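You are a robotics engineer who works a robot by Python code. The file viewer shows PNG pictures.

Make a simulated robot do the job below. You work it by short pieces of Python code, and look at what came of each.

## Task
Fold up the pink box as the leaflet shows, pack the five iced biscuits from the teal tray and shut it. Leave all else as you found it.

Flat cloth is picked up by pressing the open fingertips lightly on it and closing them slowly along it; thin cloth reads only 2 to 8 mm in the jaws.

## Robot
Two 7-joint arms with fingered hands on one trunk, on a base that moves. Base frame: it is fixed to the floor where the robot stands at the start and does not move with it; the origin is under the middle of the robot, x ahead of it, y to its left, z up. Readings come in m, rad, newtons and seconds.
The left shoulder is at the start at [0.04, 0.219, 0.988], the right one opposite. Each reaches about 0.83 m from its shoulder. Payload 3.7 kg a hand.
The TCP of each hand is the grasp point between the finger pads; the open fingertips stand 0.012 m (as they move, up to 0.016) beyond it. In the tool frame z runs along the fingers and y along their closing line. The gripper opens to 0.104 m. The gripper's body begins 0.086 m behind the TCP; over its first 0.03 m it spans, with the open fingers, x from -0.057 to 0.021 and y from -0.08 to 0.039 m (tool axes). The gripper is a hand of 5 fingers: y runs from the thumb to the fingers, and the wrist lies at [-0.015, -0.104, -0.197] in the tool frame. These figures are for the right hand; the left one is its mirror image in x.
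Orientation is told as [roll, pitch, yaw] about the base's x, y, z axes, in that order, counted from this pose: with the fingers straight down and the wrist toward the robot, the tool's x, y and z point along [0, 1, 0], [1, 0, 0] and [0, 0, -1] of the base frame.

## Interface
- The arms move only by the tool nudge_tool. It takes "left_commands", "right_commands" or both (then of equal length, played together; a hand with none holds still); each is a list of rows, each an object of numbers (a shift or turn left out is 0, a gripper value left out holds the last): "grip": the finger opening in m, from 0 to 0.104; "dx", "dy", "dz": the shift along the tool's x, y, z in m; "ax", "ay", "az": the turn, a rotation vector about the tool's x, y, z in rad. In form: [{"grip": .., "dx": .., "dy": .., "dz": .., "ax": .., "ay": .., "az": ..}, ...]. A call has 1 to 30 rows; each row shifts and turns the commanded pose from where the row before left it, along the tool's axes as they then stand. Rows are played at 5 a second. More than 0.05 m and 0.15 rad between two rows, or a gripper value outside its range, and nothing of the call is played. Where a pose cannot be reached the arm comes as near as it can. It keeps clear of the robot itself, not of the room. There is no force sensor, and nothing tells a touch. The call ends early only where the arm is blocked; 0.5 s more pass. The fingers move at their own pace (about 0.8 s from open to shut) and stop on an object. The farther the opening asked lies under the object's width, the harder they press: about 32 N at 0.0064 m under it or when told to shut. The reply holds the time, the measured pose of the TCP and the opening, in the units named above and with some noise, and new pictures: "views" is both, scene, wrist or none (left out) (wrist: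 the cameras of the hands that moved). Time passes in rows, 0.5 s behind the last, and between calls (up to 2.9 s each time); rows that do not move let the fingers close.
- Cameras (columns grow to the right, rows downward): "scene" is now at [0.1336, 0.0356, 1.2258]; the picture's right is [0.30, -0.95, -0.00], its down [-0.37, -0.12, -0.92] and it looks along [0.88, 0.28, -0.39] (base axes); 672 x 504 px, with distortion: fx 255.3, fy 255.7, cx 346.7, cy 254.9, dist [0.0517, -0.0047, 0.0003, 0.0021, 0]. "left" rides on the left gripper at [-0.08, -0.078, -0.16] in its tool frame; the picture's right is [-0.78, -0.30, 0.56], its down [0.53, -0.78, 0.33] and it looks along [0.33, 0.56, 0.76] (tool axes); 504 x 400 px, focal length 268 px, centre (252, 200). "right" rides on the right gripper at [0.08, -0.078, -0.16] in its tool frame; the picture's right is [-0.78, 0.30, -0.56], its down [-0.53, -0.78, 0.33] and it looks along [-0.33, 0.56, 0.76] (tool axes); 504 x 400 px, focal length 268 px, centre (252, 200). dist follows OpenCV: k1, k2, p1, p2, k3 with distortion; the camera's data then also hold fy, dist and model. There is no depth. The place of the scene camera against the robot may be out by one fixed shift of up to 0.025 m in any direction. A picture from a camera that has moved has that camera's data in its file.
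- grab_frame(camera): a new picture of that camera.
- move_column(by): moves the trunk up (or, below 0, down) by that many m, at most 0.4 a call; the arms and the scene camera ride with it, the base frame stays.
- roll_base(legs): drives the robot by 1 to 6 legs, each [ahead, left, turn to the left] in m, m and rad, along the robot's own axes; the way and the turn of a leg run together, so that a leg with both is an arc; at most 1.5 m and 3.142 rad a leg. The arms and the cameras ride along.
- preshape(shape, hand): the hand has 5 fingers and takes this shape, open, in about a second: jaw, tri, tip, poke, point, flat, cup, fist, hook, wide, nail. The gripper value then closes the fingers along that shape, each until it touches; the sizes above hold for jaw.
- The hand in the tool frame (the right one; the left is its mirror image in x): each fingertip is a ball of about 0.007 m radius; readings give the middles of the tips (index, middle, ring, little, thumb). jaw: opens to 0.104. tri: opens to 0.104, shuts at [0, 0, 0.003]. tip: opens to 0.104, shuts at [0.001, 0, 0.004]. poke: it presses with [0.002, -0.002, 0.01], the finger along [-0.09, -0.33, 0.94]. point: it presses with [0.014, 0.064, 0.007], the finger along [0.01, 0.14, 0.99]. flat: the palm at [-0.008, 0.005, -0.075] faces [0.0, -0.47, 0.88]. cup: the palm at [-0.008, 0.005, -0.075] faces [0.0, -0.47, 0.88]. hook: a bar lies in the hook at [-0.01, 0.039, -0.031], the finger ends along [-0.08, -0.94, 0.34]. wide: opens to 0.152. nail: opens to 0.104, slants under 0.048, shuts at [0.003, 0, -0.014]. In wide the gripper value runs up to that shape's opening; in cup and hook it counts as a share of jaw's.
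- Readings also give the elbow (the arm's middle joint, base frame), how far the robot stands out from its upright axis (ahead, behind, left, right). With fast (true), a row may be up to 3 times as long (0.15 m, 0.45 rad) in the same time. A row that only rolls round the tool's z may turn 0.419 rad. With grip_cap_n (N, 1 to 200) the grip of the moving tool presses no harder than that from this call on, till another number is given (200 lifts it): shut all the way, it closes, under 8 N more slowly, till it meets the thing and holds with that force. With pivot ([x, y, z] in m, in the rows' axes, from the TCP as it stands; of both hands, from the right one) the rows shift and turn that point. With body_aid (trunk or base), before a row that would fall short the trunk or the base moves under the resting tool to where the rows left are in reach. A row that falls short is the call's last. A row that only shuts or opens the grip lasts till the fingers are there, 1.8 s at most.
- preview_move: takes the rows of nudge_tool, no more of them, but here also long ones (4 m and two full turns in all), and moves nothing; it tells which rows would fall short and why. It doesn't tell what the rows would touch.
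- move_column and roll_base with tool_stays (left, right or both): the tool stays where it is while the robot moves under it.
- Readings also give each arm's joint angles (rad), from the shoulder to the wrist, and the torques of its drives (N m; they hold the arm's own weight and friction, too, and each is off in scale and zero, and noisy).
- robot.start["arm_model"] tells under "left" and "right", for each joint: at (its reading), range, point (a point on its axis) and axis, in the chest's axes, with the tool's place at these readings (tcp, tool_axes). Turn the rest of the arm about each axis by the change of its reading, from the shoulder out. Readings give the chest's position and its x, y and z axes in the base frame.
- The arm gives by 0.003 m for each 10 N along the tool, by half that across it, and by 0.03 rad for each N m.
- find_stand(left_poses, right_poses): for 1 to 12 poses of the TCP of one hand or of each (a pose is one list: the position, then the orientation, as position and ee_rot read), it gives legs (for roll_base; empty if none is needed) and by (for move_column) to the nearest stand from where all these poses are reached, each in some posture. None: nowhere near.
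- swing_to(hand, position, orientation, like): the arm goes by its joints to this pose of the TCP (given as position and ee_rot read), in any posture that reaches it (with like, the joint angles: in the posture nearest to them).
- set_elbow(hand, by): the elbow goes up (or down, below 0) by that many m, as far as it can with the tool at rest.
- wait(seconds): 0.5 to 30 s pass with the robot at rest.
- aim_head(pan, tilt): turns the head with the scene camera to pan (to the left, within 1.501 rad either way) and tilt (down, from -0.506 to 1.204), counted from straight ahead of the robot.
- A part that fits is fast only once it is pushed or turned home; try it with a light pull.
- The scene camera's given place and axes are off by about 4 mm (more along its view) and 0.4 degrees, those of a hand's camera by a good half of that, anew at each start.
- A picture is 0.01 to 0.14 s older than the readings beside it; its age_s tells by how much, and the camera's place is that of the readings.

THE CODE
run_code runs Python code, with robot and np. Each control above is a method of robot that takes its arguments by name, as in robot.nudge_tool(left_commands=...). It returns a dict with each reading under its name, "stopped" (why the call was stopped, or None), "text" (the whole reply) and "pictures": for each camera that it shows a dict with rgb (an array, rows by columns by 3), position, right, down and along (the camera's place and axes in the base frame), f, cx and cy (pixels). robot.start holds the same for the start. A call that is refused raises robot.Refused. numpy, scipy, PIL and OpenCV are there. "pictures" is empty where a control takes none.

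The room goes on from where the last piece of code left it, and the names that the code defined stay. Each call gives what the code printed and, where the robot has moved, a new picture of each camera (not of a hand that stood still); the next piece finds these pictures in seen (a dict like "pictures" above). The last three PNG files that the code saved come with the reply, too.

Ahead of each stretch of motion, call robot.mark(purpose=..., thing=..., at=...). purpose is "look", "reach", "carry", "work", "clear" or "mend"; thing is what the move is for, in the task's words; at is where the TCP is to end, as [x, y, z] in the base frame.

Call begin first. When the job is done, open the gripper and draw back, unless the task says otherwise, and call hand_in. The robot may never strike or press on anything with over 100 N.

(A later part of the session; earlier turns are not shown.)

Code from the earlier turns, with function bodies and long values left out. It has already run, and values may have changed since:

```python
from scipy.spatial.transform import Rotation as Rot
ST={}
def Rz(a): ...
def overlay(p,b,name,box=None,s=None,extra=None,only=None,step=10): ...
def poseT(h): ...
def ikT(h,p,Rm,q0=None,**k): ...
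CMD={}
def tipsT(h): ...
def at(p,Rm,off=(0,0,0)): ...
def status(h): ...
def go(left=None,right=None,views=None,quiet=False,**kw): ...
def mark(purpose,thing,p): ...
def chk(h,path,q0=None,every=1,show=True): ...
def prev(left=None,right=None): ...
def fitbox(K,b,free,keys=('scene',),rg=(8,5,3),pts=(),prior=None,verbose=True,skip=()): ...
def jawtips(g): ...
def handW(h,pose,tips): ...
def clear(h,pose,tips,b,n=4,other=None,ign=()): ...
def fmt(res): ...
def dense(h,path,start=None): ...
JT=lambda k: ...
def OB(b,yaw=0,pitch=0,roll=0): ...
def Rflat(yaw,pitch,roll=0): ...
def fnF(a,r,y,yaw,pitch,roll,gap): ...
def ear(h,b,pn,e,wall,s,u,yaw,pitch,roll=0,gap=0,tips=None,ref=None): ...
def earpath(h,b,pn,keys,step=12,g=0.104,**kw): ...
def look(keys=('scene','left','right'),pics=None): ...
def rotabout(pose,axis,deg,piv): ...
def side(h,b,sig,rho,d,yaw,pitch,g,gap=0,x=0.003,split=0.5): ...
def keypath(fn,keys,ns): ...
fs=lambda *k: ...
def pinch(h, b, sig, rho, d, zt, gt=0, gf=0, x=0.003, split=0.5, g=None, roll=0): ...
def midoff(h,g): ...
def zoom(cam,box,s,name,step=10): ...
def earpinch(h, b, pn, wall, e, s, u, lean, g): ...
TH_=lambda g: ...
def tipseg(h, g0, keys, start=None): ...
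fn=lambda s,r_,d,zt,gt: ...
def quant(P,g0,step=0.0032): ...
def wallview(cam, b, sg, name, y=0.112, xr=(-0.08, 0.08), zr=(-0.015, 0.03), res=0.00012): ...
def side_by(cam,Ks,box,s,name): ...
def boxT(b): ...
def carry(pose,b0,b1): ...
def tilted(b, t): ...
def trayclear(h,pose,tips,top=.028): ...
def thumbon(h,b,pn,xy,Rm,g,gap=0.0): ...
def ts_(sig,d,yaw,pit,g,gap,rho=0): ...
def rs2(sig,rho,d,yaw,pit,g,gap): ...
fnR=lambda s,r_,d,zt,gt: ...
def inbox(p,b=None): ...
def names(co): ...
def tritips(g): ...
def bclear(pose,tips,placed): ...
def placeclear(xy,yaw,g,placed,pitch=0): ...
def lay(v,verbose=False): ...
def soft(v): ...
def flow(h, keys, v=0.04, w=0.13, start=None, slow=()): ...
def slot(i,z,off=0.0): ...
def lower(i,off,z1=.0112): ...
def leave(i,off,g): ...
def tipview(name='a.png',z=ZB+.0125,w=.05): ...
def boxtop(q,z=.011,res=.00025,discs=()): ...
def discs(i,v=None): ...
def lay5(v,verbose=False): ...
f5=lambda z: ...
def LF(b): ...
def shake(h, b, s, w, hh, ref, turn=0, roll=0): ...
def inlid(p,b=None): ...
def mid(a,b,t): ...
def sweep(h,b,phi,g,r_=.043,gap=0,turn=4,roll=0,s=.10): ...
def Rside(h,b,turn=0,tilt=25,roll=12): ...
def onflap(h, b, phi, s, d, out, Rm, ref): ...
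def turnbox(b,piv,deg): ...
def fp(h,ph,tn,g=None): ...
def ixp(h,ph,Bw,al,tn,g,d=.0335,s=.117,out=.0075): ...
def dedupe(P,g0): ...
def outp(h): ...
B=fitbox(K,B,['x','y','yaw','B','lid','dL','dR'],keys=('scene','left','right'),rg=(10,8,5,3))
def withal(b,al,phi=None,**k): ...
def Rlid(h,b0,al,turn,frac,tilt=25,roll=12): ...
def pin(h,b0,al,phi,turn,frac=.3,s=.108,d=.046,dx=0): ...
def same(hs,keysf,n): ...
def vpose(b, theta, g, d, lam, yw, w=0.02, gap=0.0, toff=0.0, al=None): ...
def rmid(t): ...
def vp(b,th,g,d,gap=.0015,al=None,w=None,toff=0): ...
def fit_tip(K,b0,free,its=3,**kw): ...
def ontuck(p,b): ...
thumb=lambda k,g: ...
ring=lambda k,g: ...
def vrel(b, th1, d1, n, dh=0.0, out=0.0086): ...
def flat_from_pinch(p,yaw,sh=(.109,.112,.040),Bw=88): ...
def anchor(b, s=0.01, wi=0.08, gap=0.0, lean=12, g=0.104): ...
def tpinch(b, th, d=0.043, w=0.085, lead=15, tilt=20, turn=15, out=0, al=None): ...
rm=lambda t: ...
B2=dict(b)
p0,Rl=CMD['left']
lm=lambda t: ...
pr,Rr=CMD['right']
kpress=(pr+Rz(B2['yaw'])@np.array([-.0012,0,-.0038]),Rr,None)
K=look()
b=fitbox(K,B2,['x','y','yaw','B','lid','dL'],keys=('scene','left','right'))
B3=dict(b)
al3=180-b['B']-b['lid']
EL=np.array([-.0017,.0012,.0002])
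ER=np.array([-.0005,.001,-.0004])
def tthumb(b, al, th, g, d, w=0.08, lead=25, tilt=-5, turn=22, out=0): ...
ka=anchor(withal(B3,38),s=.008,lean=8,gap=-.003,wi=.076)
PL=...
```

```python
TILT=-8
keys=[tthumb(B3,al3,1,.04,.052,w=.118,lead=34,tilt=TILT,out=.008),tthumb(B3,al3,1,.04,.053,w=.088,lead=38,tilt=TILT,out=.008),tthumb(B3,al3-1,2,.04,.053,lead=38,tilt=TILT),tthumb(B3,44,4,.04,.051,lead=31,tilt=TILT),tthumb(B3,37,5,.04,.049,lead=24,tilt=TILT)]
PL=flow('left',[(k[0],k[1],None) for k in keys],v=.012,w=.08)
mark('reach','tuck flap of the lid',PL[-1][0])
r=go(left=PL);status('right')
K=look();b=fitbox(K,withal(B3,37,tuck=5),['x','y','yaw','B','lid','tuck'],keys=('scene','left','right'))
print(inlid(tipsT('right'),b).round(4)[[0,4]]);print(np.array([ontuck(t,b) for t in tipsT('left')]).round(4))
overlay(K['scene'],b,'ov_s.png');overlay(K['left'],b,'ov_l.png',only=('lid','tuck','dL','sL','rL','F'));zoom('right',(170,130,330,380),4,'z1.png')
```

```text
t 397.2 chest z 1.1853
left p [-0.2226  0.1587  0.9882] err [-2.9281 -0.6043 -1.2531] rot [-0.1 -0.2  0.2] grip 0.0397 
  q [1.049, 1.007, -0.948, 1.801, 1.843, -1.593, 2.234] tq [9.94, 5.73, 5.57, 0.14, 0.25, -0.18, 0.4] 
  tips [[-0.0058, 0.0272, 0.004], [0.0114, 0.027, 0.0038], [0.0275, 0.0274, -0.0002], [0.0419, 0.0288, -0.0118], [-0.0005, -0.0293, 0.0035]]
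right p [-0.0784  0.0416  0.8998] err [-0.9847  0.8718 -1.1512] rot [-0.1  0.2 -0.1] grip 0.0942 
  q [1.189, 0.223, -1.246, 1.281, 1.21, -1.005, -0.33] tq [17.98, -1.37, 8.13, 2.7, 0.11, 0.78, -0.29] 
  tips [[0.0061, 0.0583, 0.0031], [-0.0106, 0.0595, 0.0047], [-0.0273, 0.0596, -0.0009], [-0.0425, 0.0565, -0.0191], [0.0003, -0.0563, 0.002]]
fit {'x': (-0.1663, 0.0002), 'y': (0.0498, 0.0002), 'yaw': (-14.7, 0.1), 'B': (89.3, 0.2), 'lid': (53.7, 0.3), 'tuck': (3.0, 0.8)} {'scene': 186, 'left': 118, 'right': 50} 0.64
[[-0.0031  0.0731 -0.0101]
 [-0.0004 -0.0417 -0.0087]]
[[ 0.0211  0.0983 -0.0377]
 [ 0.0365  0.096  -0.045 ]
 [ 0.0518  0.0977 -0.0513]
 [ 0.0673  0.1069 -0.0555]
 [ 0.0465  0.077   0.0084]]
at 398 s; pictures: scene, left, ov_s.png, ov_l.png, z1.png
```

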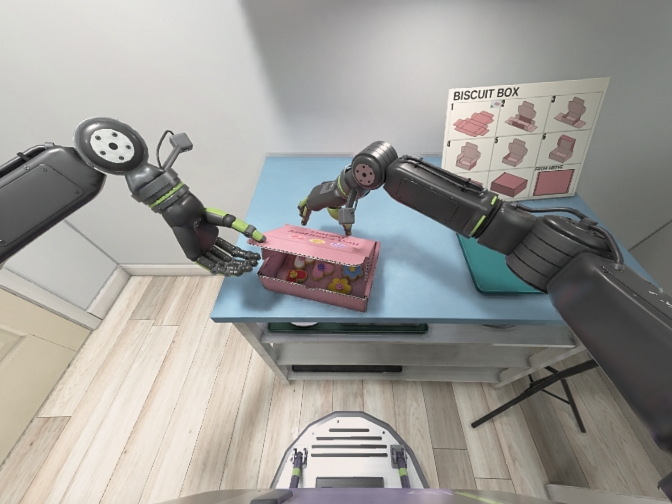

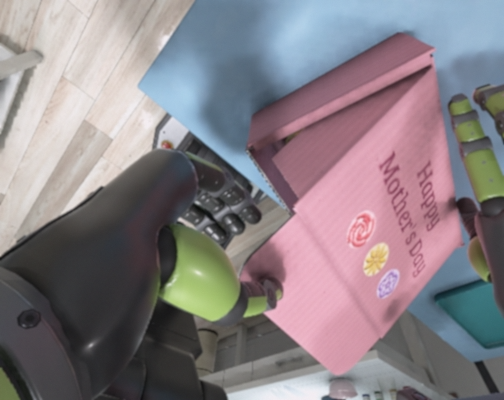

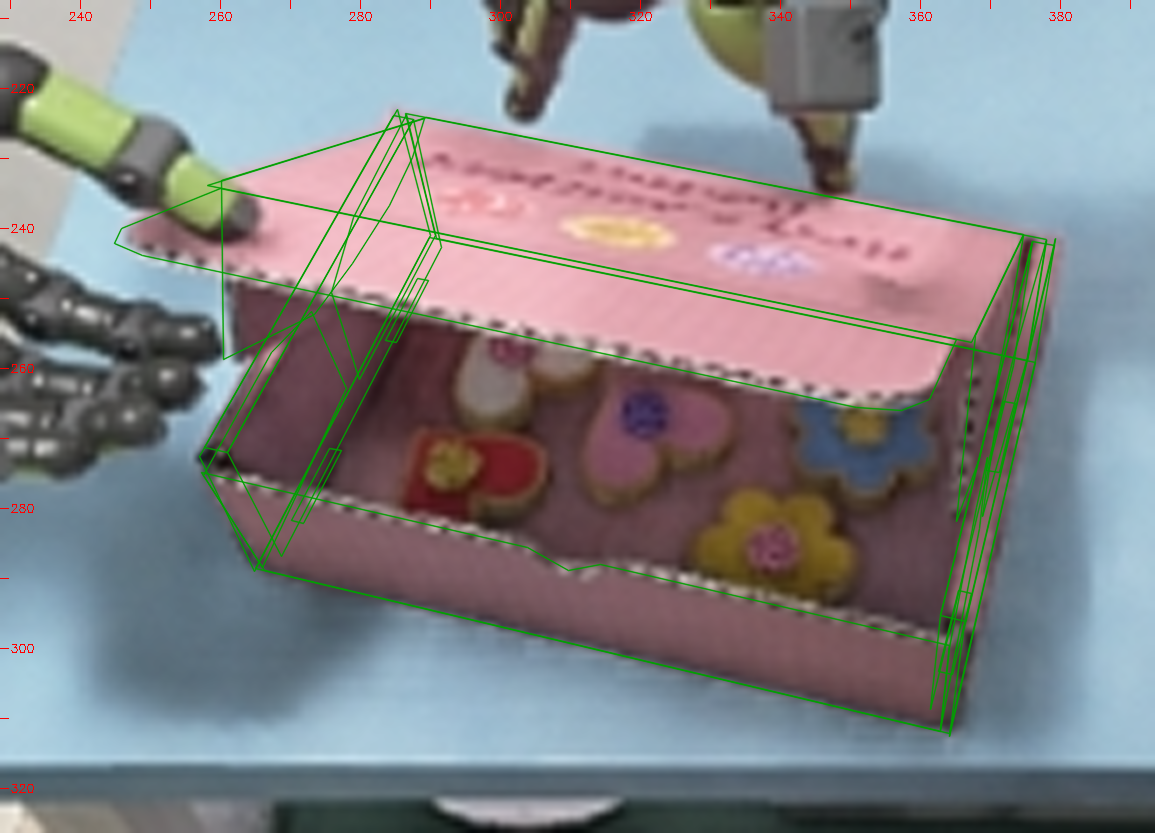

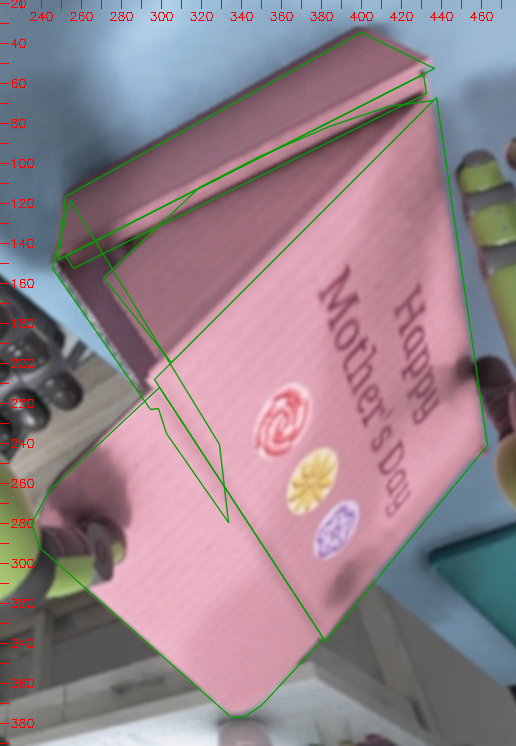

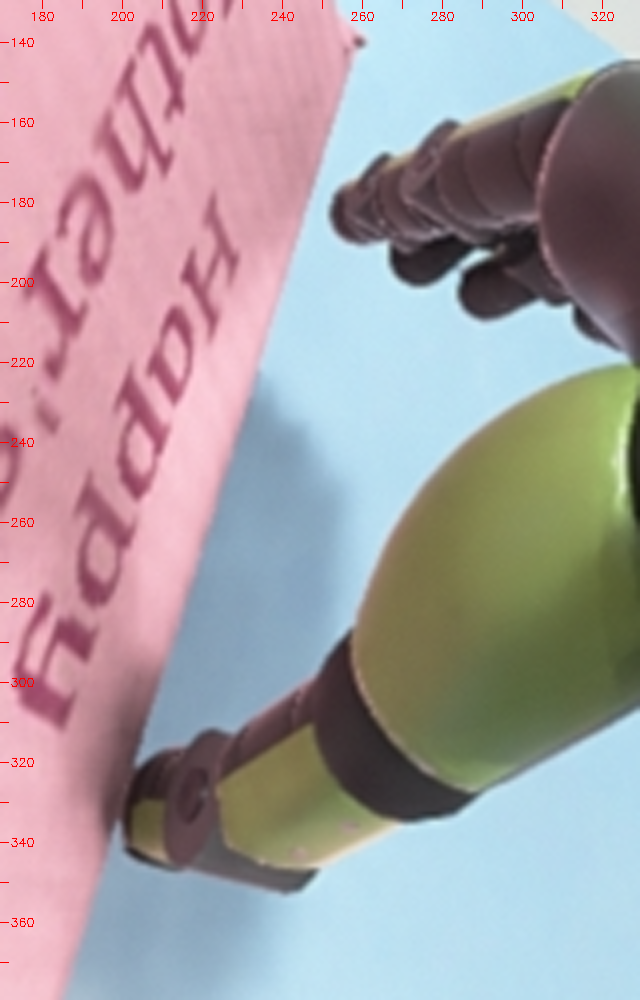

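```python
B.update(b);B4=dict(b);al4=180-b['B']-b['lid']
def anch2(b,gap,s=.007):
    k=anchor(b,s=s,lean=8,gap=gap,wi=.075,g=.1);th=k[0]+k[1]@jawtips(.1)[4];Q=Rz(1.5);return (th+Q@(k[0]-th)-ER,Q@k[1],None)
a1=anch2(B4,.001,s=.002);a2=anch2(B4,.0005,s=.007);a3=anch2(B4,-.0025,s=.007)
print([ (inbox(a[0],B4)-inbox(CMD['right'][0],B4)).round(4) for a in(a1,a2,a3)])
pl,Rl=CMD['left'];PL=[]
for g in(.03,.02,.01,0):
    PL.append((pl+Rl@(jawtips(.04)[4]-jawtips(g if g else .003)[4]),Rl,g))
mark('reach','tuck flap of the lid',PL[-1][0])
r=go(left=PL+[(PL[-1][0],Rl,None)],right=[a1,a2,a3],grip_cap_n=30)
K=look();b=fitbox(K,dict(B4,tuck=12),['x','y','yaw','B','lid','tuck'],keys=('scene','left','right'))
print(inlid(tipsT('right'),b).round(4)[[0,4]]);print(np.array([ontuck(t,b) for t in tipsT('left')]).round(4))
overlay(K['scene'],b,'ov_s.png');overlay(K['left'],b,'ov_l.png',only=('lid','tuck','dL','sL','rL','F'));zoom('right',(170,130,330,380),4,'z1.png')
```

```text
[array([-0.0047,  0.0031,  0.002 ]), array([-0.009 ,  0.0031,  0.0046]), array([-0.0108,  0.0031,  0.0022])]
t 399.1 chest z 1.1853
left p [-0.2201  0.1529  1.0063] err [-1.9387  0.8037 -0.1432] rot [-0.  -0.2  0.2] grip 0.0114 
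  q [1.087, 0.984, -0.939, 1.799, 1.857, -1.625, 2.272] tq [11.02, 4.84, 6.32, 0.18, 0.5, 0.17, 0.35] 
  tips [[-0.0059, 0.0048, 0.0044], [0.0108, 0.0055, 0.0045], [0.0266, 0.0053, 0.0006], [0.0435, 0.0067, -0.0122], [0.0, -0.0276, 0.0029]]
right p [-0.0864  0.0485  0.9035] err [0.6782 1.961  0.3475] rot [-0.2  0.  -0.1] grip 0.1031 
  q [1.19, 0.223, -1.243, 1.304, 1.23, -1.019, -0.361] tq [15.74, -0.98, 7.08, 3.07, 0.35, 0.35, -0.32] 
  tips [[0.0056, 0.0579, 0.0034], [-0.0106, 0.0595, 0.0047], [-0.0273, 0.0596, -0.0009], [-0.0425, 0.0565, -0.0191], [0.0, -0.06, 0.0016]]
fit {'x': (-0.1674, 0.0002), 'y': (0.0494, 0.0002), 'yaw': (-14.6, 0.1), 'B': (88.1, 0.3), 'lid': (51.5, 0.3), 'tuck': (3.1, 1.1)} {'scene': 180, 'left': 102, 'right': 47} 0.6
[[ 0.009   0.0776 -0.0051]
 [ 0.0081 -0.0404 -0.0073]]
[[ 0.0362  0.0854 -0.0126]
 [ 0.0503  0.0834 -0.0214]
 [ 0.0651  0.0847 -0.0279]
 [ 0.0829  0.0947 -0.0339]
 [ 0.0551  0.074   0.0119]]
at 399 s; pictures: scene, right, left, ov_s.png, ov_l.png, z1.png
```

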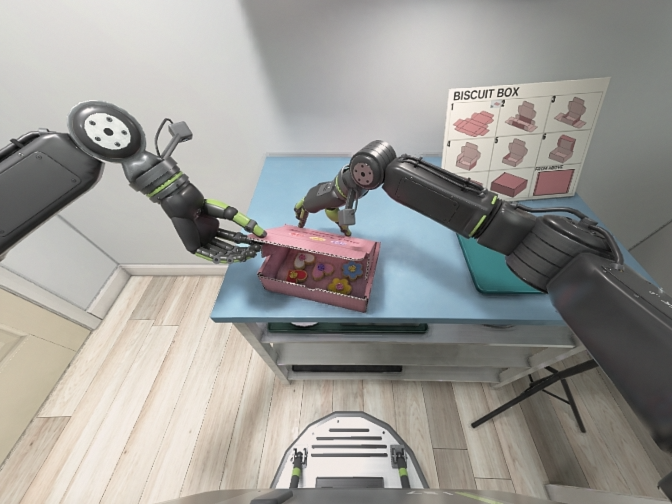

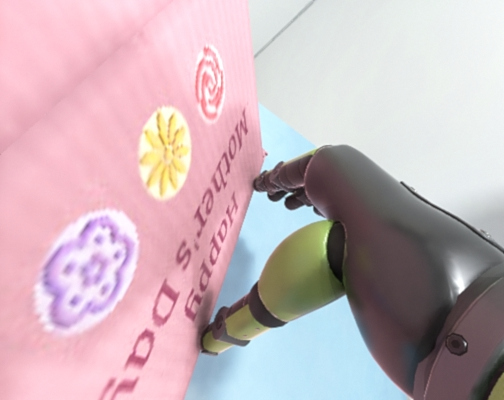

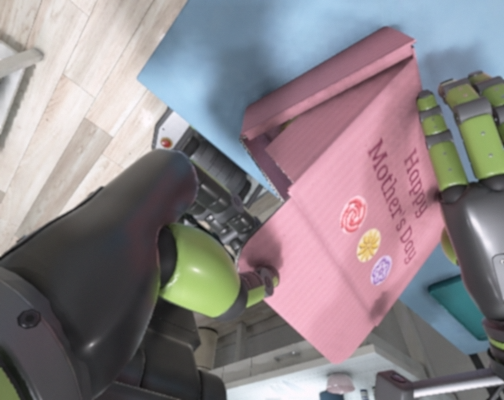

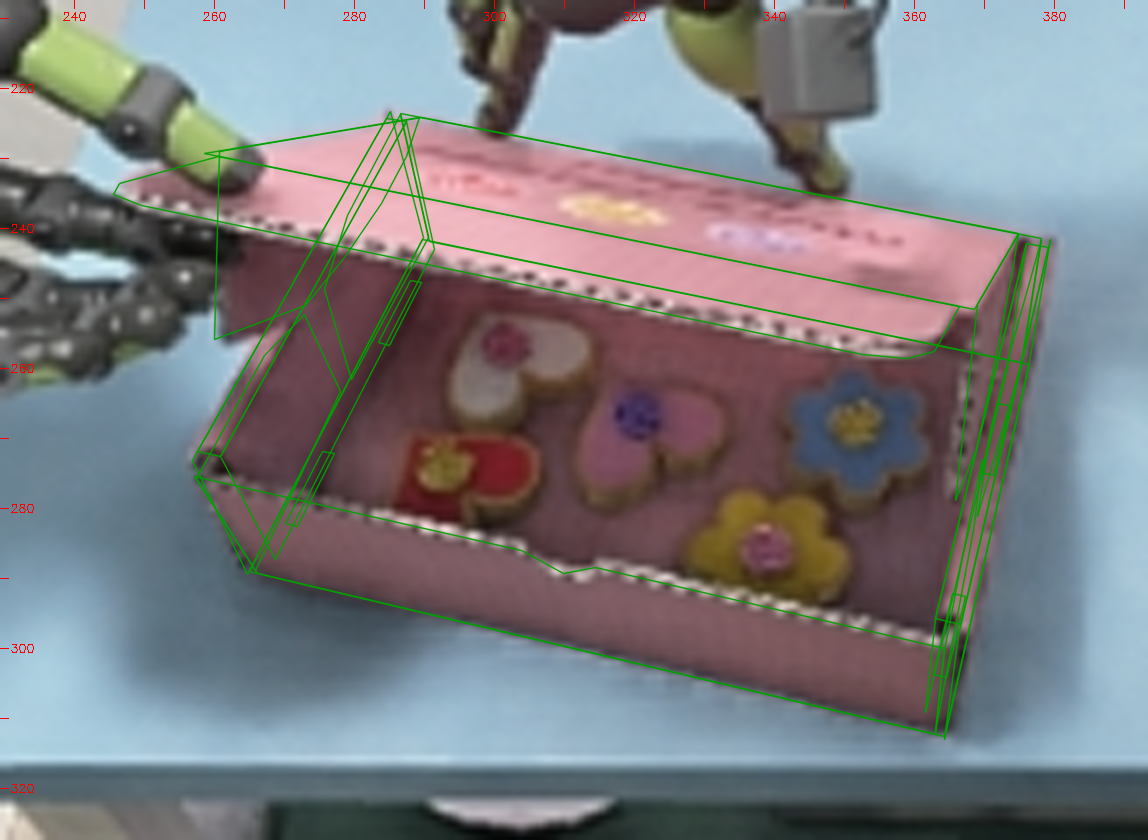

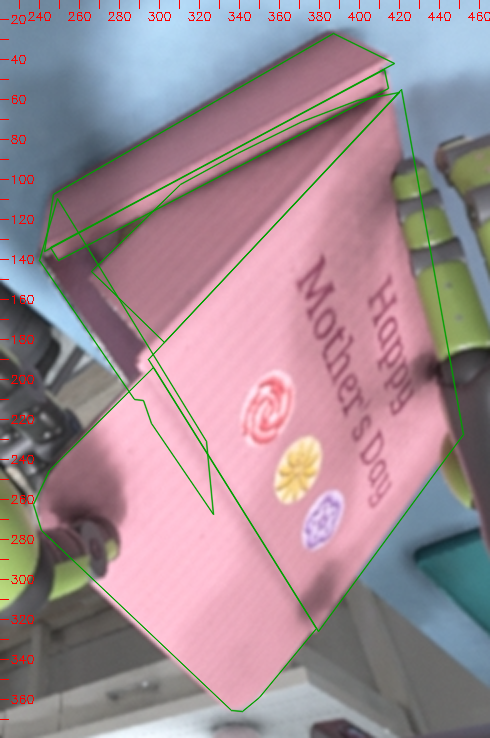

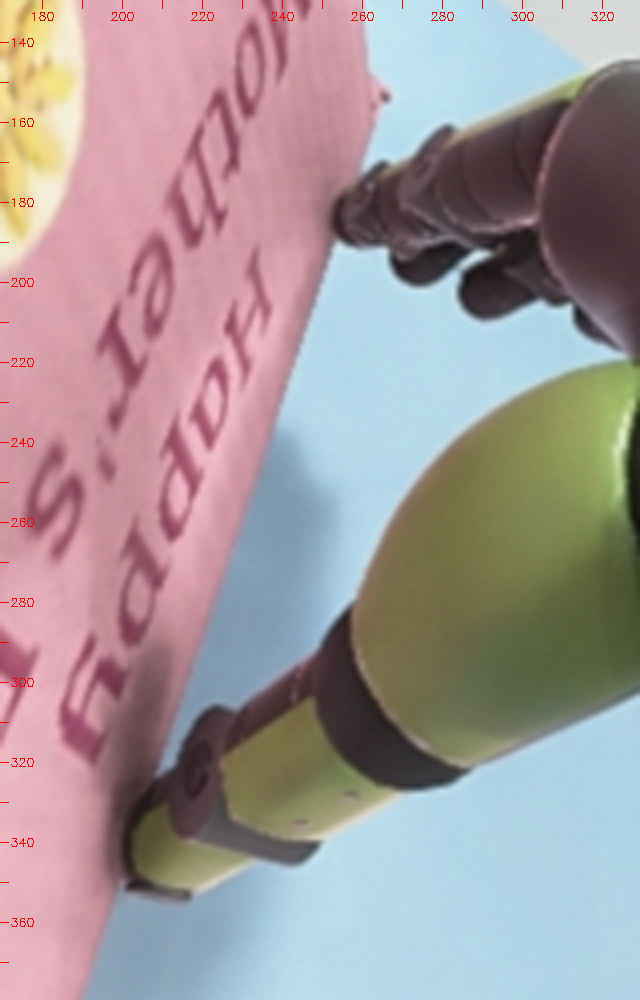

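```python
B.update(b);B5=dict(b);al5=180-b['B']-b['lid']
def tuckframe(b,al,th):
    bb=withal(b,al);o,A=LF(bb);S,Y,N=A.T;t=np.radians(th);e=S*np.cos(t)+N*np.sin(t);n=S*np.sin(t)-N*np.cos(t)
    return o+S*.1498,np.c_[e,Y,-n]
def carry_t(k,b,st0,st1,extra=0,piv=None,dd=(0,0,0)):
    # pose k rides with the tuck from (al,th)=st0 to st1; extra lead (deg) about the point piv
    c0,A0=tuckframe(b,*st0);c1,A1=tuckframe(b,*st1);p,Rm=k[0],k[1]
    if extra:
        Q=Rot.from_rotvec(np.cross(A0[:,0],A0[:,2])*np.radians(extra)).as_matrix();p=piv+Q@(p-piv);Rm=Q@Rm
    Q=A1@A0.T;return (c1+Q@(p-c0)+A1@np.array(dd),Q@Rm,None)
kc=(CMD['left'][0].copy(),CMD['left'][1].copy());ix=tipsT('left')[0]
PL=[carry_t(kc,B5,(al5,3),(al,th),ex,ix) for al,th,ex in((39.5,5,5),(38.5,9,8),(38,15,9),(37.5,22,9),(37.5,30,8),(37.5,38,7),(37.5,46,6))]
tl=np.array(ST['left_fingertips'])*[-1,1,1]
for k,th in zip(PL,(5,9,15,22,30,38,46)):print(th,fmt(clear('left',k,tl,withal(B5,37.5,tuck=th),3,ign=[('.*','tuck')])))
for th in(60,70,80):print(th,fmt(clear('left',carry_t(kc,B5,(al5,3),(37.5,th),5,ix),tl,withal(B5,37.5,tuck=th),3,ign=[('.*','tuck')])))
mark('work','tuck flap of the lid',PL[-1][0])
r=go(left=PL);status('right')
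K=look();b=fitbox(K,withal(B5,37,tuck=42),['x','y','yaw','B','lid','tuck'],keys=('scene','left','right'))
print(inlid(tipsT('right'),b).round(4)[[0,4]]);print(np.array([ontuck(t,b) for t in tipsT('left')]).round(4))
overlay(K['scene'],b,'ov_s.png');overlay(K['left'],b,'ov_l.png',only=('lid','tuck','dL','sL','rL','F'));zoom('right',(170,130,330,380),4,'z1.png')
```

```text
5 tip0/lid 27  f0/lid 28  f0/dL 35
9 tip0/lid 28  f0/lid 28  f0/dL 35
15 tip0/lid 29  f0/lid 29  f0/dL 34
22 tip0/lid 29  f0/lid 30  f0/dL 32
30 f0/dL 29  tip0/lid 29  f0/lid 30
38 f1/dL 25  f0/dL 26  tip0/lid 29
46 f1/dL 19  f0/dL 22  tip0/lid 29
60 f1/dL 7  f0/dL 13  f2/dL 17
70 f1/dL -1  f3/F 5  f3/eFL 6
80 f1/dL -8  f3/rL -5  f3/sL -4
t 401.2 chest z 1.1887
left p [-0.2299  0.1539  0.9653] err [-5.3322  0.1156 -0.2499] rot [-0.7  0.  -0.4] grip 0.0 
  q [0.522, 1.375, -0.899, 2.171, 1.557, -0.429, 1.749] tq [6.31, 9.9, 6.31, 0.33, -0.38, 1.19, 0.19] 
  tips [[-0.0057, 0.0024, 0.0038], [0.01, -0.0076, -0.0019], [0.0265, -0.0008, 0.0014], [0.042, 0.0019, -0.0126], [-0.0048, -0.0132, 0.002]]
right p [-0.087   0.0475  0.904 ] err [0.123  0.9652 0.8475] rot [-0.   0.  -0.4] grip 0.0963 
  q [1.183, 0.222, -1.243, 1.293, 1.23, -1.009, -0.368] tq [14.72, -1.46, 6.39, 3.72, 0.61, 0.17, -0.32] 
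  tips [[0.0056, 0.0579, 0.0034], [-0.0106, 0.0595, 0.0047], [-0.0273, 0.0596, -0.0009], [-0.0425, 0.0565, -0.0191], [-0.0017, -0.0596, 0.0009]]
fit {'x': (-0.1657, 0.0004), 'y': (0.0483, 0.0002), 'yaw': (-15.7, 0.1), 'B': (88.5, 0.4), 'lid': (56.9, 0.4), 'tuck': (40.7, 1.2)} {'scene': 140, 'left': 119, 'right': 46} 0.49
[[ 0.0112  0.0786 -0.0048]
 [ 0.0078 -0.0391 -0.0093]]
[[ 0.0392  0.0825 -0.0046]
 [ 0.0586  0.0816 -0.0053]
 [ 0.0668  0.0787 -0.0212]
 [ 0.0822  0.0902 -0.0297]
 [ 0.0487  0.0782  0.0072]]
at 402 s; pictures: scene, right, left, ov_s.png, ov_l.png, z1.png
```

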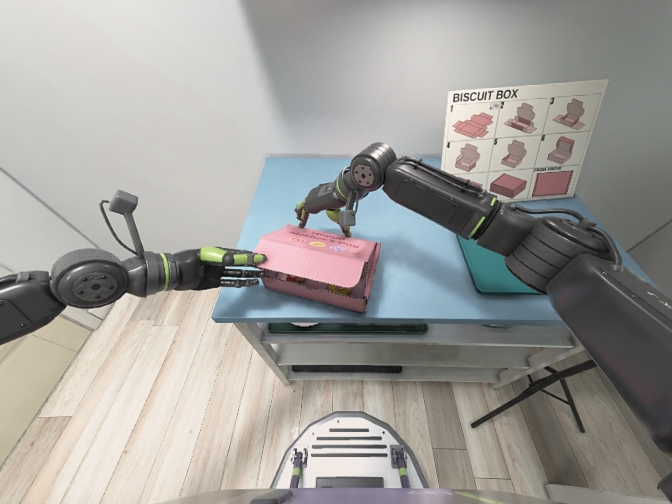

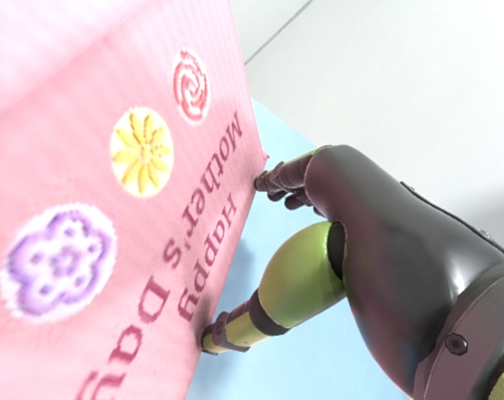

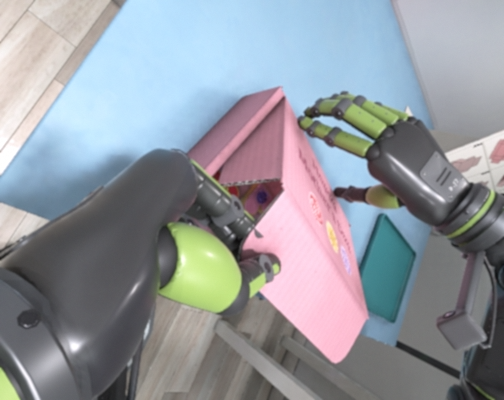

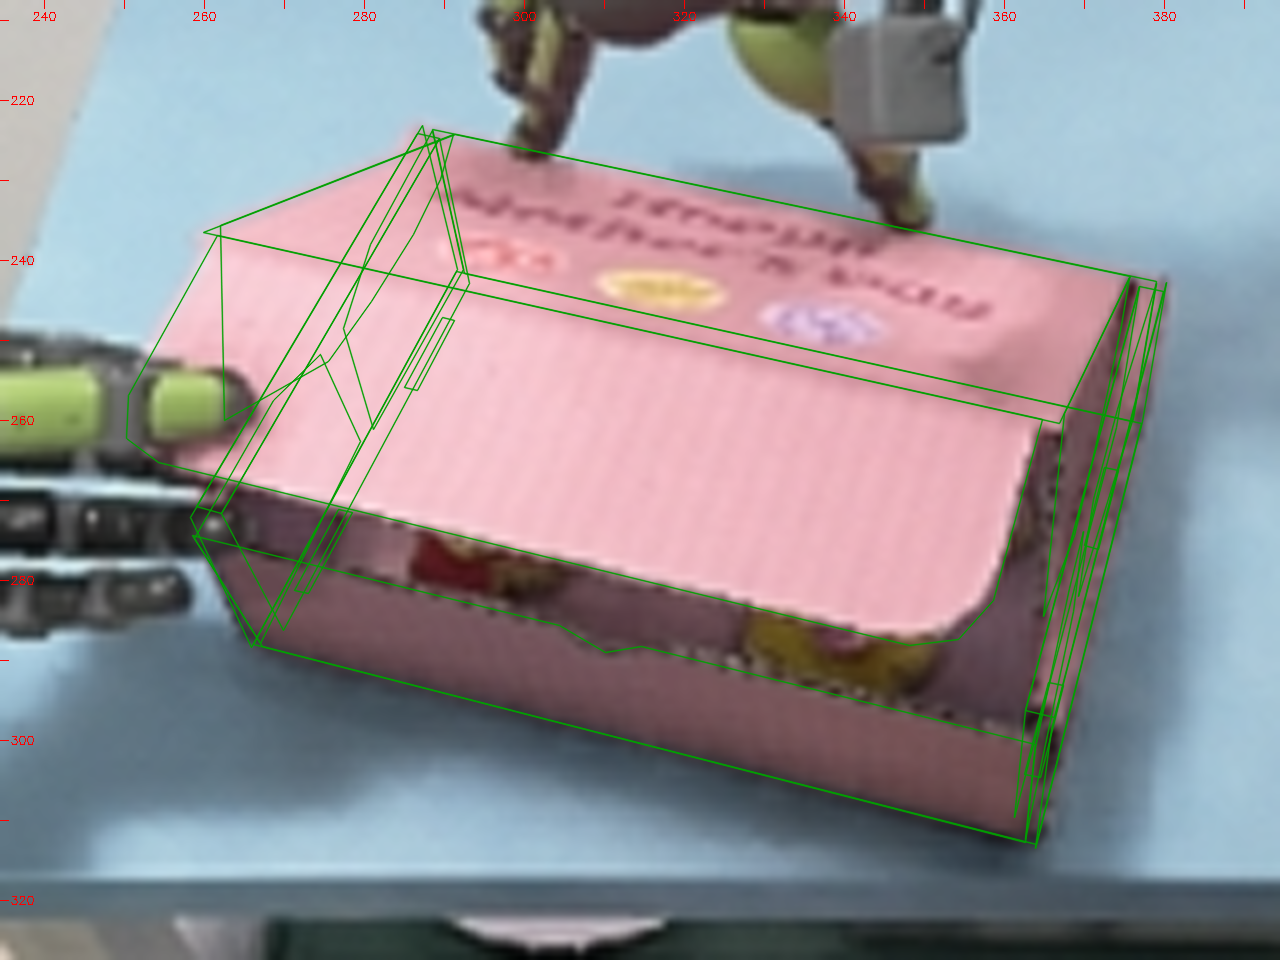

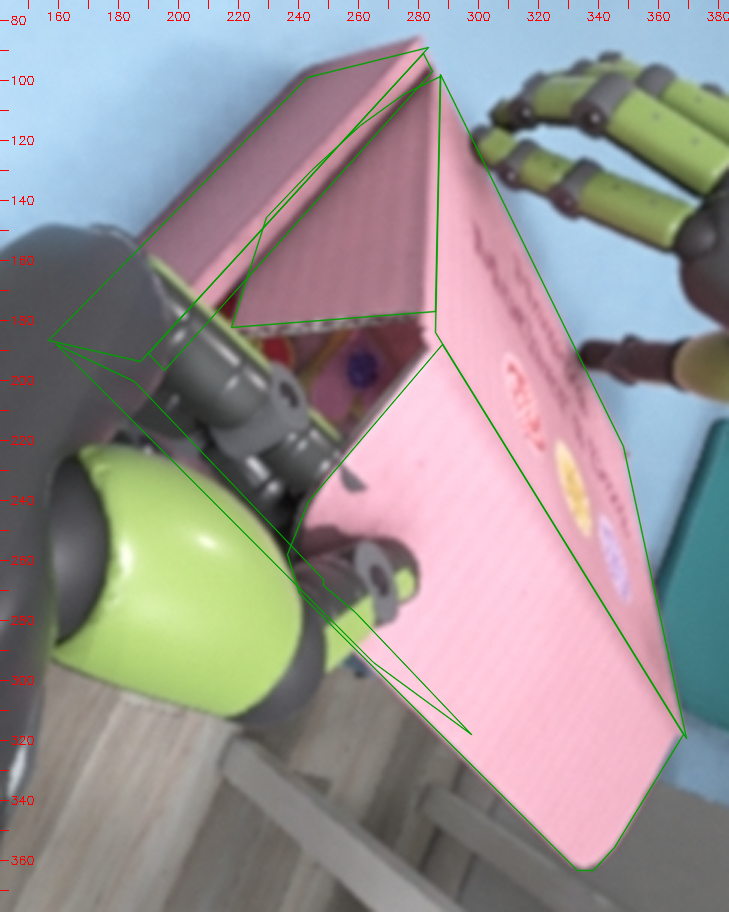

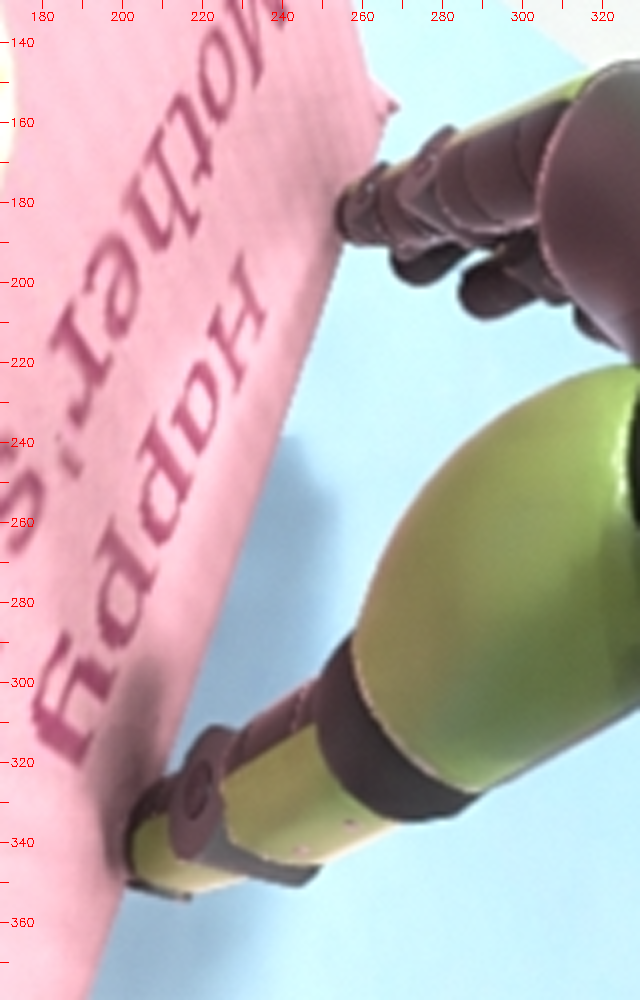

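```python
B.update(b);B6=dict(b);al6=180-b['B']-b['lid'];th6=b['tuck'];print(al6)
kc=(CMD['left'][0].copy(),CMD['left'][1].copy());T_=tipsT('left');piv=(T_[0]+T_[1])/4+T_[4]/2
c0,A0=tuckframe(B6,al6,th6);print('hand axes in tuck frame (e,Y,-n)');print((A0.T@kc[1]).round(2))
ka_=poseT('left')
tl2=np.array([[.006,.005,.004],[-.0105,.001,.003],[-.0265,-.0008,.0014],[-.042,.0019,-.0126],[0,-.009,.003]])
for al in(36,40):
 for th in(70,80,90,98):
  for ex in(-15,-28,-40):
    k=carry_t(ka_,B6,(al6,th6),(al,th),ex,piv);q,ep,er,mg,el=ikT('left',k[0],k[1],it=60)
    print(al,th,ex,q[4:].round(2),fmt(clear('left',k,tl2,withal(B6,al,tuck=th),4,ign=[('.*','tuck')])))
```

```text
34.63889626046435
hand axes in tuck frame (e,Y,-n)
[[ 0.78 -0.52 -0.34]
 [-0.14  0.38 -0.91]
 [ 0.61  0.76  0.22]]
36 70 -15 [ 1.75 -0.17  1.3 ] f1/dL 7  f0/dL 12  f2/F 12  f2/sL 14
36 70 -28 [ 1.54 -0.43  1.72] f1/dL 13  f0/dL 13  f2/F 17  f1/rL 18
36 70 -40 [ 1.56 -0.71  1.86] f0/dL 15  f1/F 18  f1/sL 18  f1/rL 19
36 80 -15 [ 1.84 -0.34  0.89] f1/dL -4  f3/F 1  f3/eFL 3  f2/rL 4
36 80 -28 [ 1.65 -0.22  1.44] f1/dL 2  f0/dL 5  f2/F 5  f2/sL 7
36 80 -40 [ 1.53 -0.48  1.73] f0/dL 7  f1/dL 8  f2/F 10  f1/rL 11
36 90 -15 [ 1.86 -0.59  0.56] f3/eFL -8  f1/dL -5  f3/sL -5  f3/rL -4
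36 90 -28 [ 1.85 -0.27  0.97] f1/dL -5  f3/F -4  f0/dL -3  f3/eFL -3
36 90 -40 [ 1.6  -0.27  1.5 ] f0/dL -2  f1/dL -1  f2/sL -0  f2/rL 0
36 98 -15 [ 1.9  -0.75  0.32] f0/dL -9  f3/eFL -8  f3/iL -5  f3/sL -5
36 98 -28 [ 1.85 -0.46  0.7 ] f0/dL -9  f3/eFL -8  f1/dL -5  f3/sL -5
36 98 -40 [ 1.82 -0.21  1.12] f0/dL -8  f3/F -6  f2/rL -6  f3/eFL -5
40 70 -15 [ 1.59 -0.26  1.55] f1/dL 7  f0/dL 12  f2/dL 22  f2/F 24
40 70 -28 [ 1.55 -0.56  1.79] f1/dL 13  f0/dL 13  f2/F 27  f1/rL 28
40 70 -40 [ 1.59 -0.84  1.92] f0/dL 15  f1/dL 19  f1/rL 29  f1/sL 29
40 80 -15 [ 1.84 -0.21  1.07] f1/dL -4  f0/dL 5  f3/F 9  f3/eFL 10
40 80 -28 [ 1.56 -0.33  1.62] f1/dL 2  f0/dL 5  f2/F 17  f2/sL 17
40 80 -40 [ 1.54 -0.6   1.81] f0/dL 7  f1/dL 8  f2/F 20  f1/rL 21
40 90 -15 [ 1.84 -0.46  0.73] f1/dL -5  f0/dL -3  f3/sL -2  f3/rL -2
40 90 -28 [ 1.8  -0.19  1.19] f1/dL -5  f0/dL -3  f3/F 3  f3/sL 5
40 90 -40 [ 1.54 -0.38  1.65] f0/dL -2  f1/dL -1  f2/rL 10  f2/sL 10
40 98 -15 [ 1.87 -0.65  0.47] f0/dL -9  f3/rL -7  f3/sL -5  f1/dL -5
40 98 -28 [ 1.85 -0.34  0.88] f0/dL -9  f1/dL -5  f3/rL -5  f3/sL -5
40 98 -40 [ 1.67 -0.22  1.38] f0/dL -8  f1/dL -4  f3/F 0  f3/sL 2
at 402 s; pictures: none, as the robot has not moved
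```

```python
PL=[carry_t(kc,B6,(al6,th6),(al,th),ex,piv) for al,th,ex in((35.3,47,-4),(36,54,-9),(36.7,61,-15),(37.2,68,-22),(37.6,74,-28),(38,80,-34))]
mark('work','tuck flap of the lid',PL[-1][0])
r=go(left=PL);status('right')
K=look();b=fitbox(K,withal(B6,38,tuck=79),['x','y','yaw','B','lid','tuck'],keys=('scene','left','right'))
print(inlid(tipsT('right'),b).round(4)[[0,4]]);print(np.array([ontuck(t,b) for t in tipsT('left')]).round(4))
overlay(K['scene'],b,'ov_s.png');overlay(K['left'],b,'ov_l.png',only=('lid','tuck','dL','sL','rL','F'));zoom('right',(170,130,330,380),4,'z1.png')
```

```text
t 403.2 chest z 1.1887
left p [-0.2124  0.1513  0.9446] err [-4.224   2.1583 -0.5207] rot [-0.8  0.  -0.1] grip 0.0 
  q [0.504, 1.299, -0.918, 2.096, 1.525, -0.393, 1.698] tq [7.54, 8.68, 6.16, 0.37, -0.17, 0.92, 0.25] 
  tips [[-0.0063, -0.0009, 0.0038], [0.0107, -0.0032, 0.0012], [0.0265, -0.0008, 0.0014], [0.042, 0.0019, -0.0126], [-0.0002, -0.0145, 0.0009]]
right p [-0.085   0.0469  0.9041] err [2.0406 0.3881 0.9475] rot [-0.2  0.1 -0.4] grip 0.0943 
  q [1.187, 0.222, -1.244, 1.292, 1.229, -1.014, -0.365] tq [13.74, -2.74, 6.23, 4.27, 1.09, 0.49, -0.29] 
  tips [[0.0067, 0.0595, 0.0017], [-0.0106, 0.0595, 0.0047], [-0.0273, 0.0596, -0.0009], [-0.0425, 0.0565, -0.0191], [-0.0005, -0.0566, 0.001]]
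fit {'x': (-0.1653, 0.0002), 'y': (0.0479, 0.0002), 'yaw': (-15.2, 0.1), 'B': (88.2, 0.3), 'lid': (54.7, 0.3), 'tuck': (75.5, 1.1)} {'scene': 166, 'left': 114, 'right': 46} 0.49
[[ 0.0117  0.0797 -0.0059]
 [ 0.0085 -0.0366 -0.0089]]
[[ 0.0403  0.0845 -0.0083]
 [ 0.0576  0.0836 -0.0075]
 [ 0.0729  0.082  -0.0118]
 [ 0.0905  0.0935 -0.0114]
 [ 0.0477  0.0813  0.0045]]
at 404 s; pictures: scene, left, ov_s.png, ov_l.png, z1.png
```

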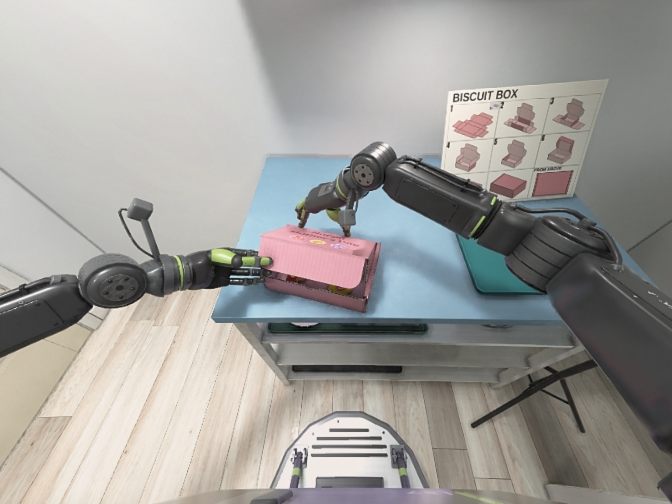

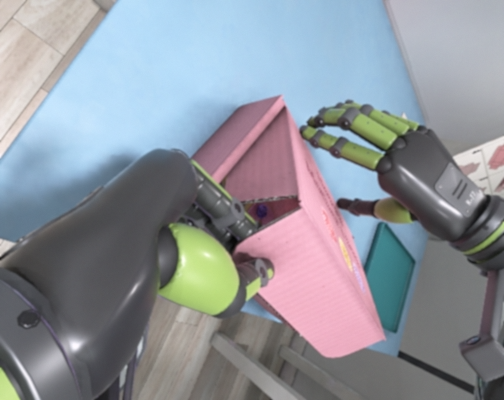

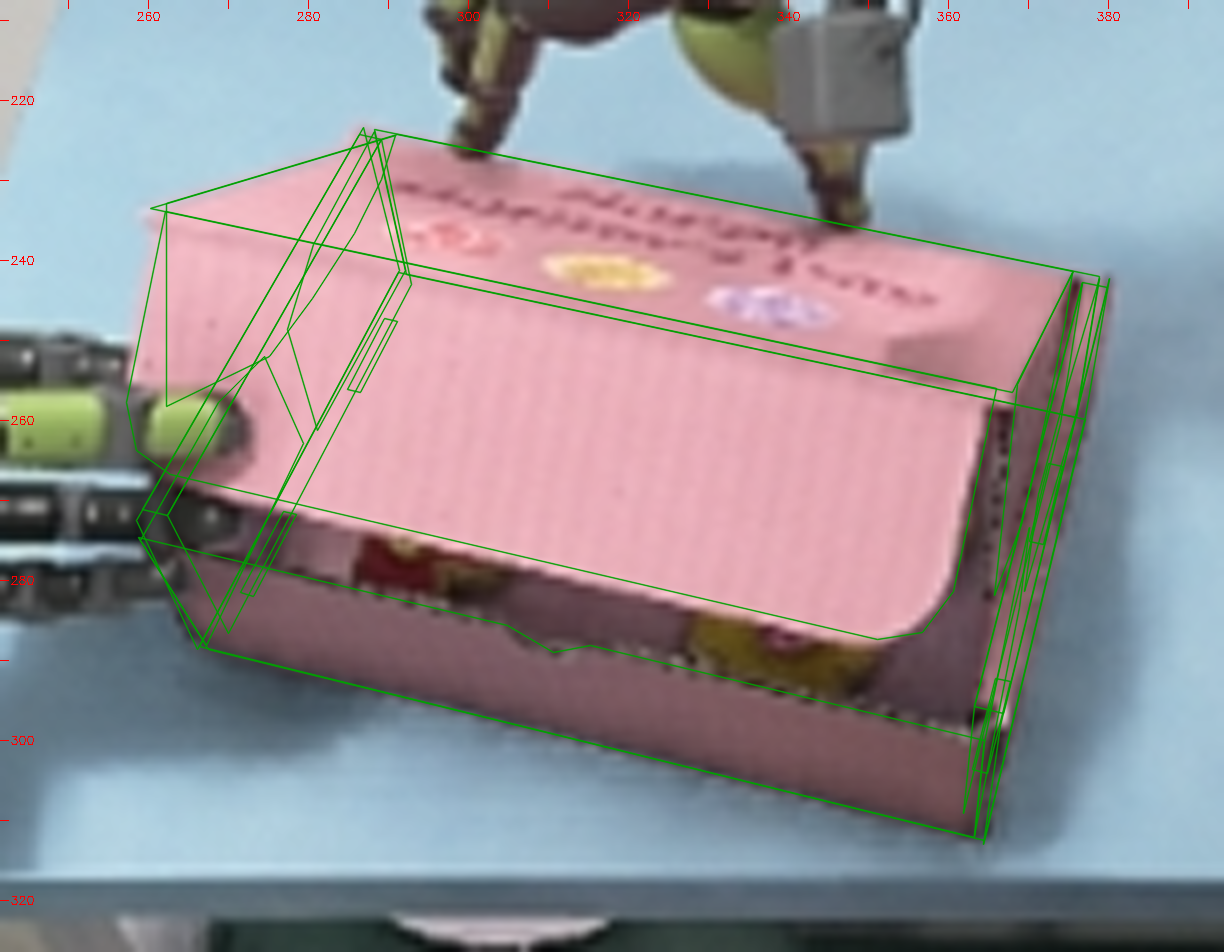

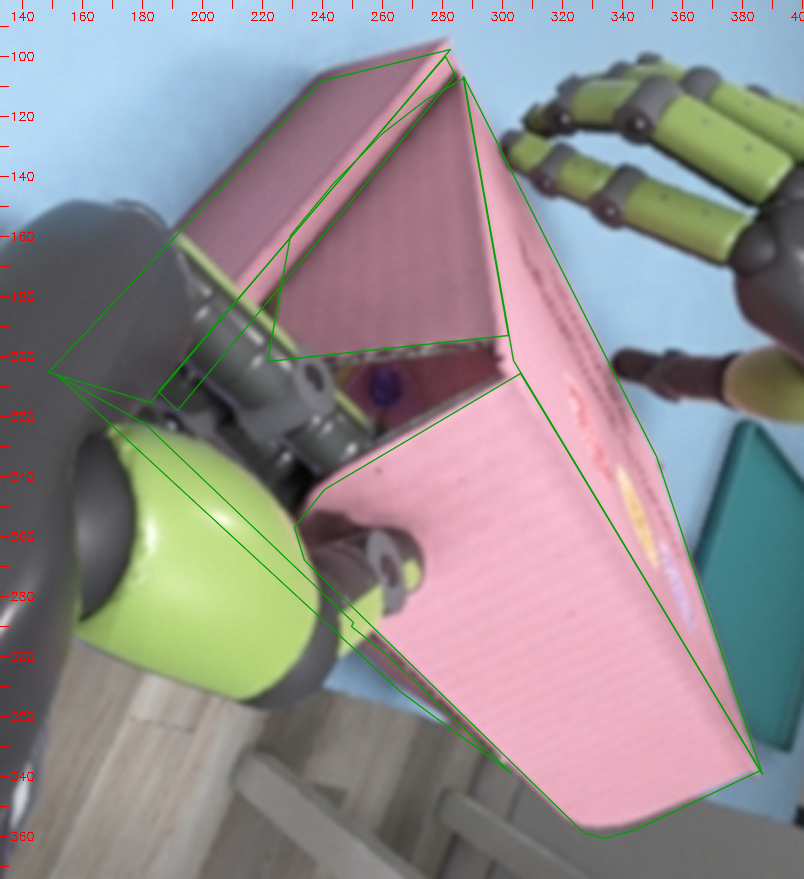

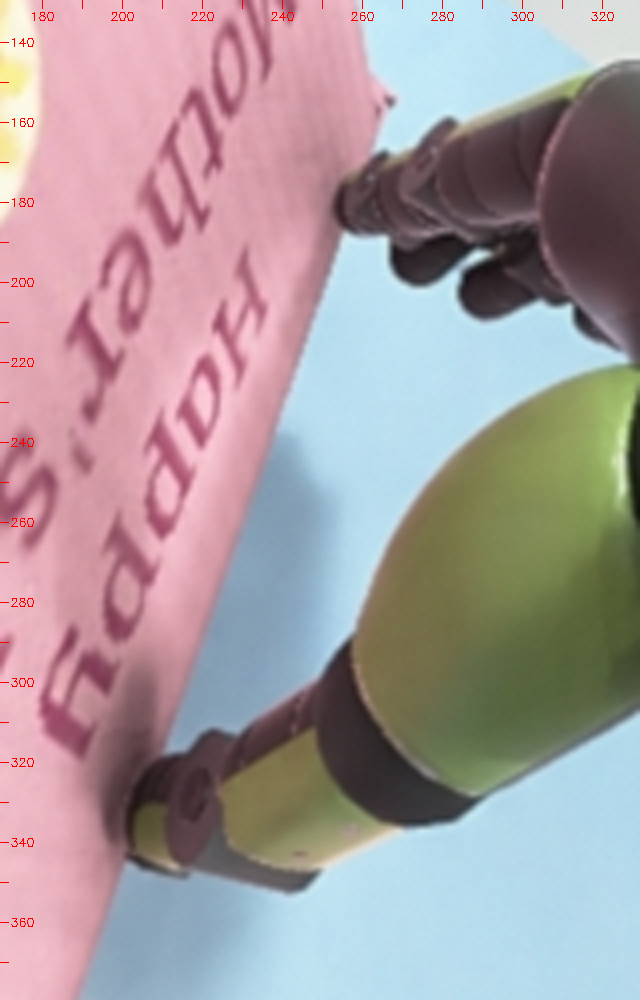

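```python
B.update(b);B7=dict(b);al7=180-b['B']-b['lid'];th7=b['tuck']
c0,A0=tuckframe(B7,al7,th7);pl,Rl=CMD['left'];MX=np.array([-1,1,1])
thc=pl+Rl@np.array(ST['left_fingertips'][4]);print('cmd thumb in tuck frame',ontuck(thc,B7).round(4));print((A0.T@Rl).round(2))
dErr=poseT('left')[0]-pl
def lpose(dturn,g,al,th,d,w=.082,out=.0045,dpitch=0):
    Rm=Rot.from_rotvec(A0[:,0]*np.radians(dturn)).as_matrix()@Rl
    Rm=Rot.from_rotvec(A0[:,1]*np.radians(-dpitch)).as_matrix()@Rm
    c1,A1=tuckframe(B7,al,th);return at(c1+A1@np.array([d,w,-out]),Rm,jawtips(g)[4]*MX)
print('sign',(A0.T@lpose(20,.01,al7,th7,.047)[1])[:,2].round(2),(A0.T@lpose(-20,.01,al7,th7,.047)[1])[:,2].round(2))
print('row0',fmt(clear('left',poseT('left'),jawtips(.008),dict(B7,tuck=80),4,ign=[('tip4|thumb','tuck')])))
```

```text
cmd thumb in tuck frame [0.0438 0.0802 0.002 ]
[[ 0.98 -0.07 -0.18]
 [-0.14  0.38 -0.92]
 [ 0.13  0.92  0.36]]
sign [-0.18 -0.98  0.03] [-0.18 -0.74  0.65]
row0 f1/dL 2  f0/dL 3  f2/sL 6  f2/rL 7
at 404 s; pictures: none, as the robot has not moved
```

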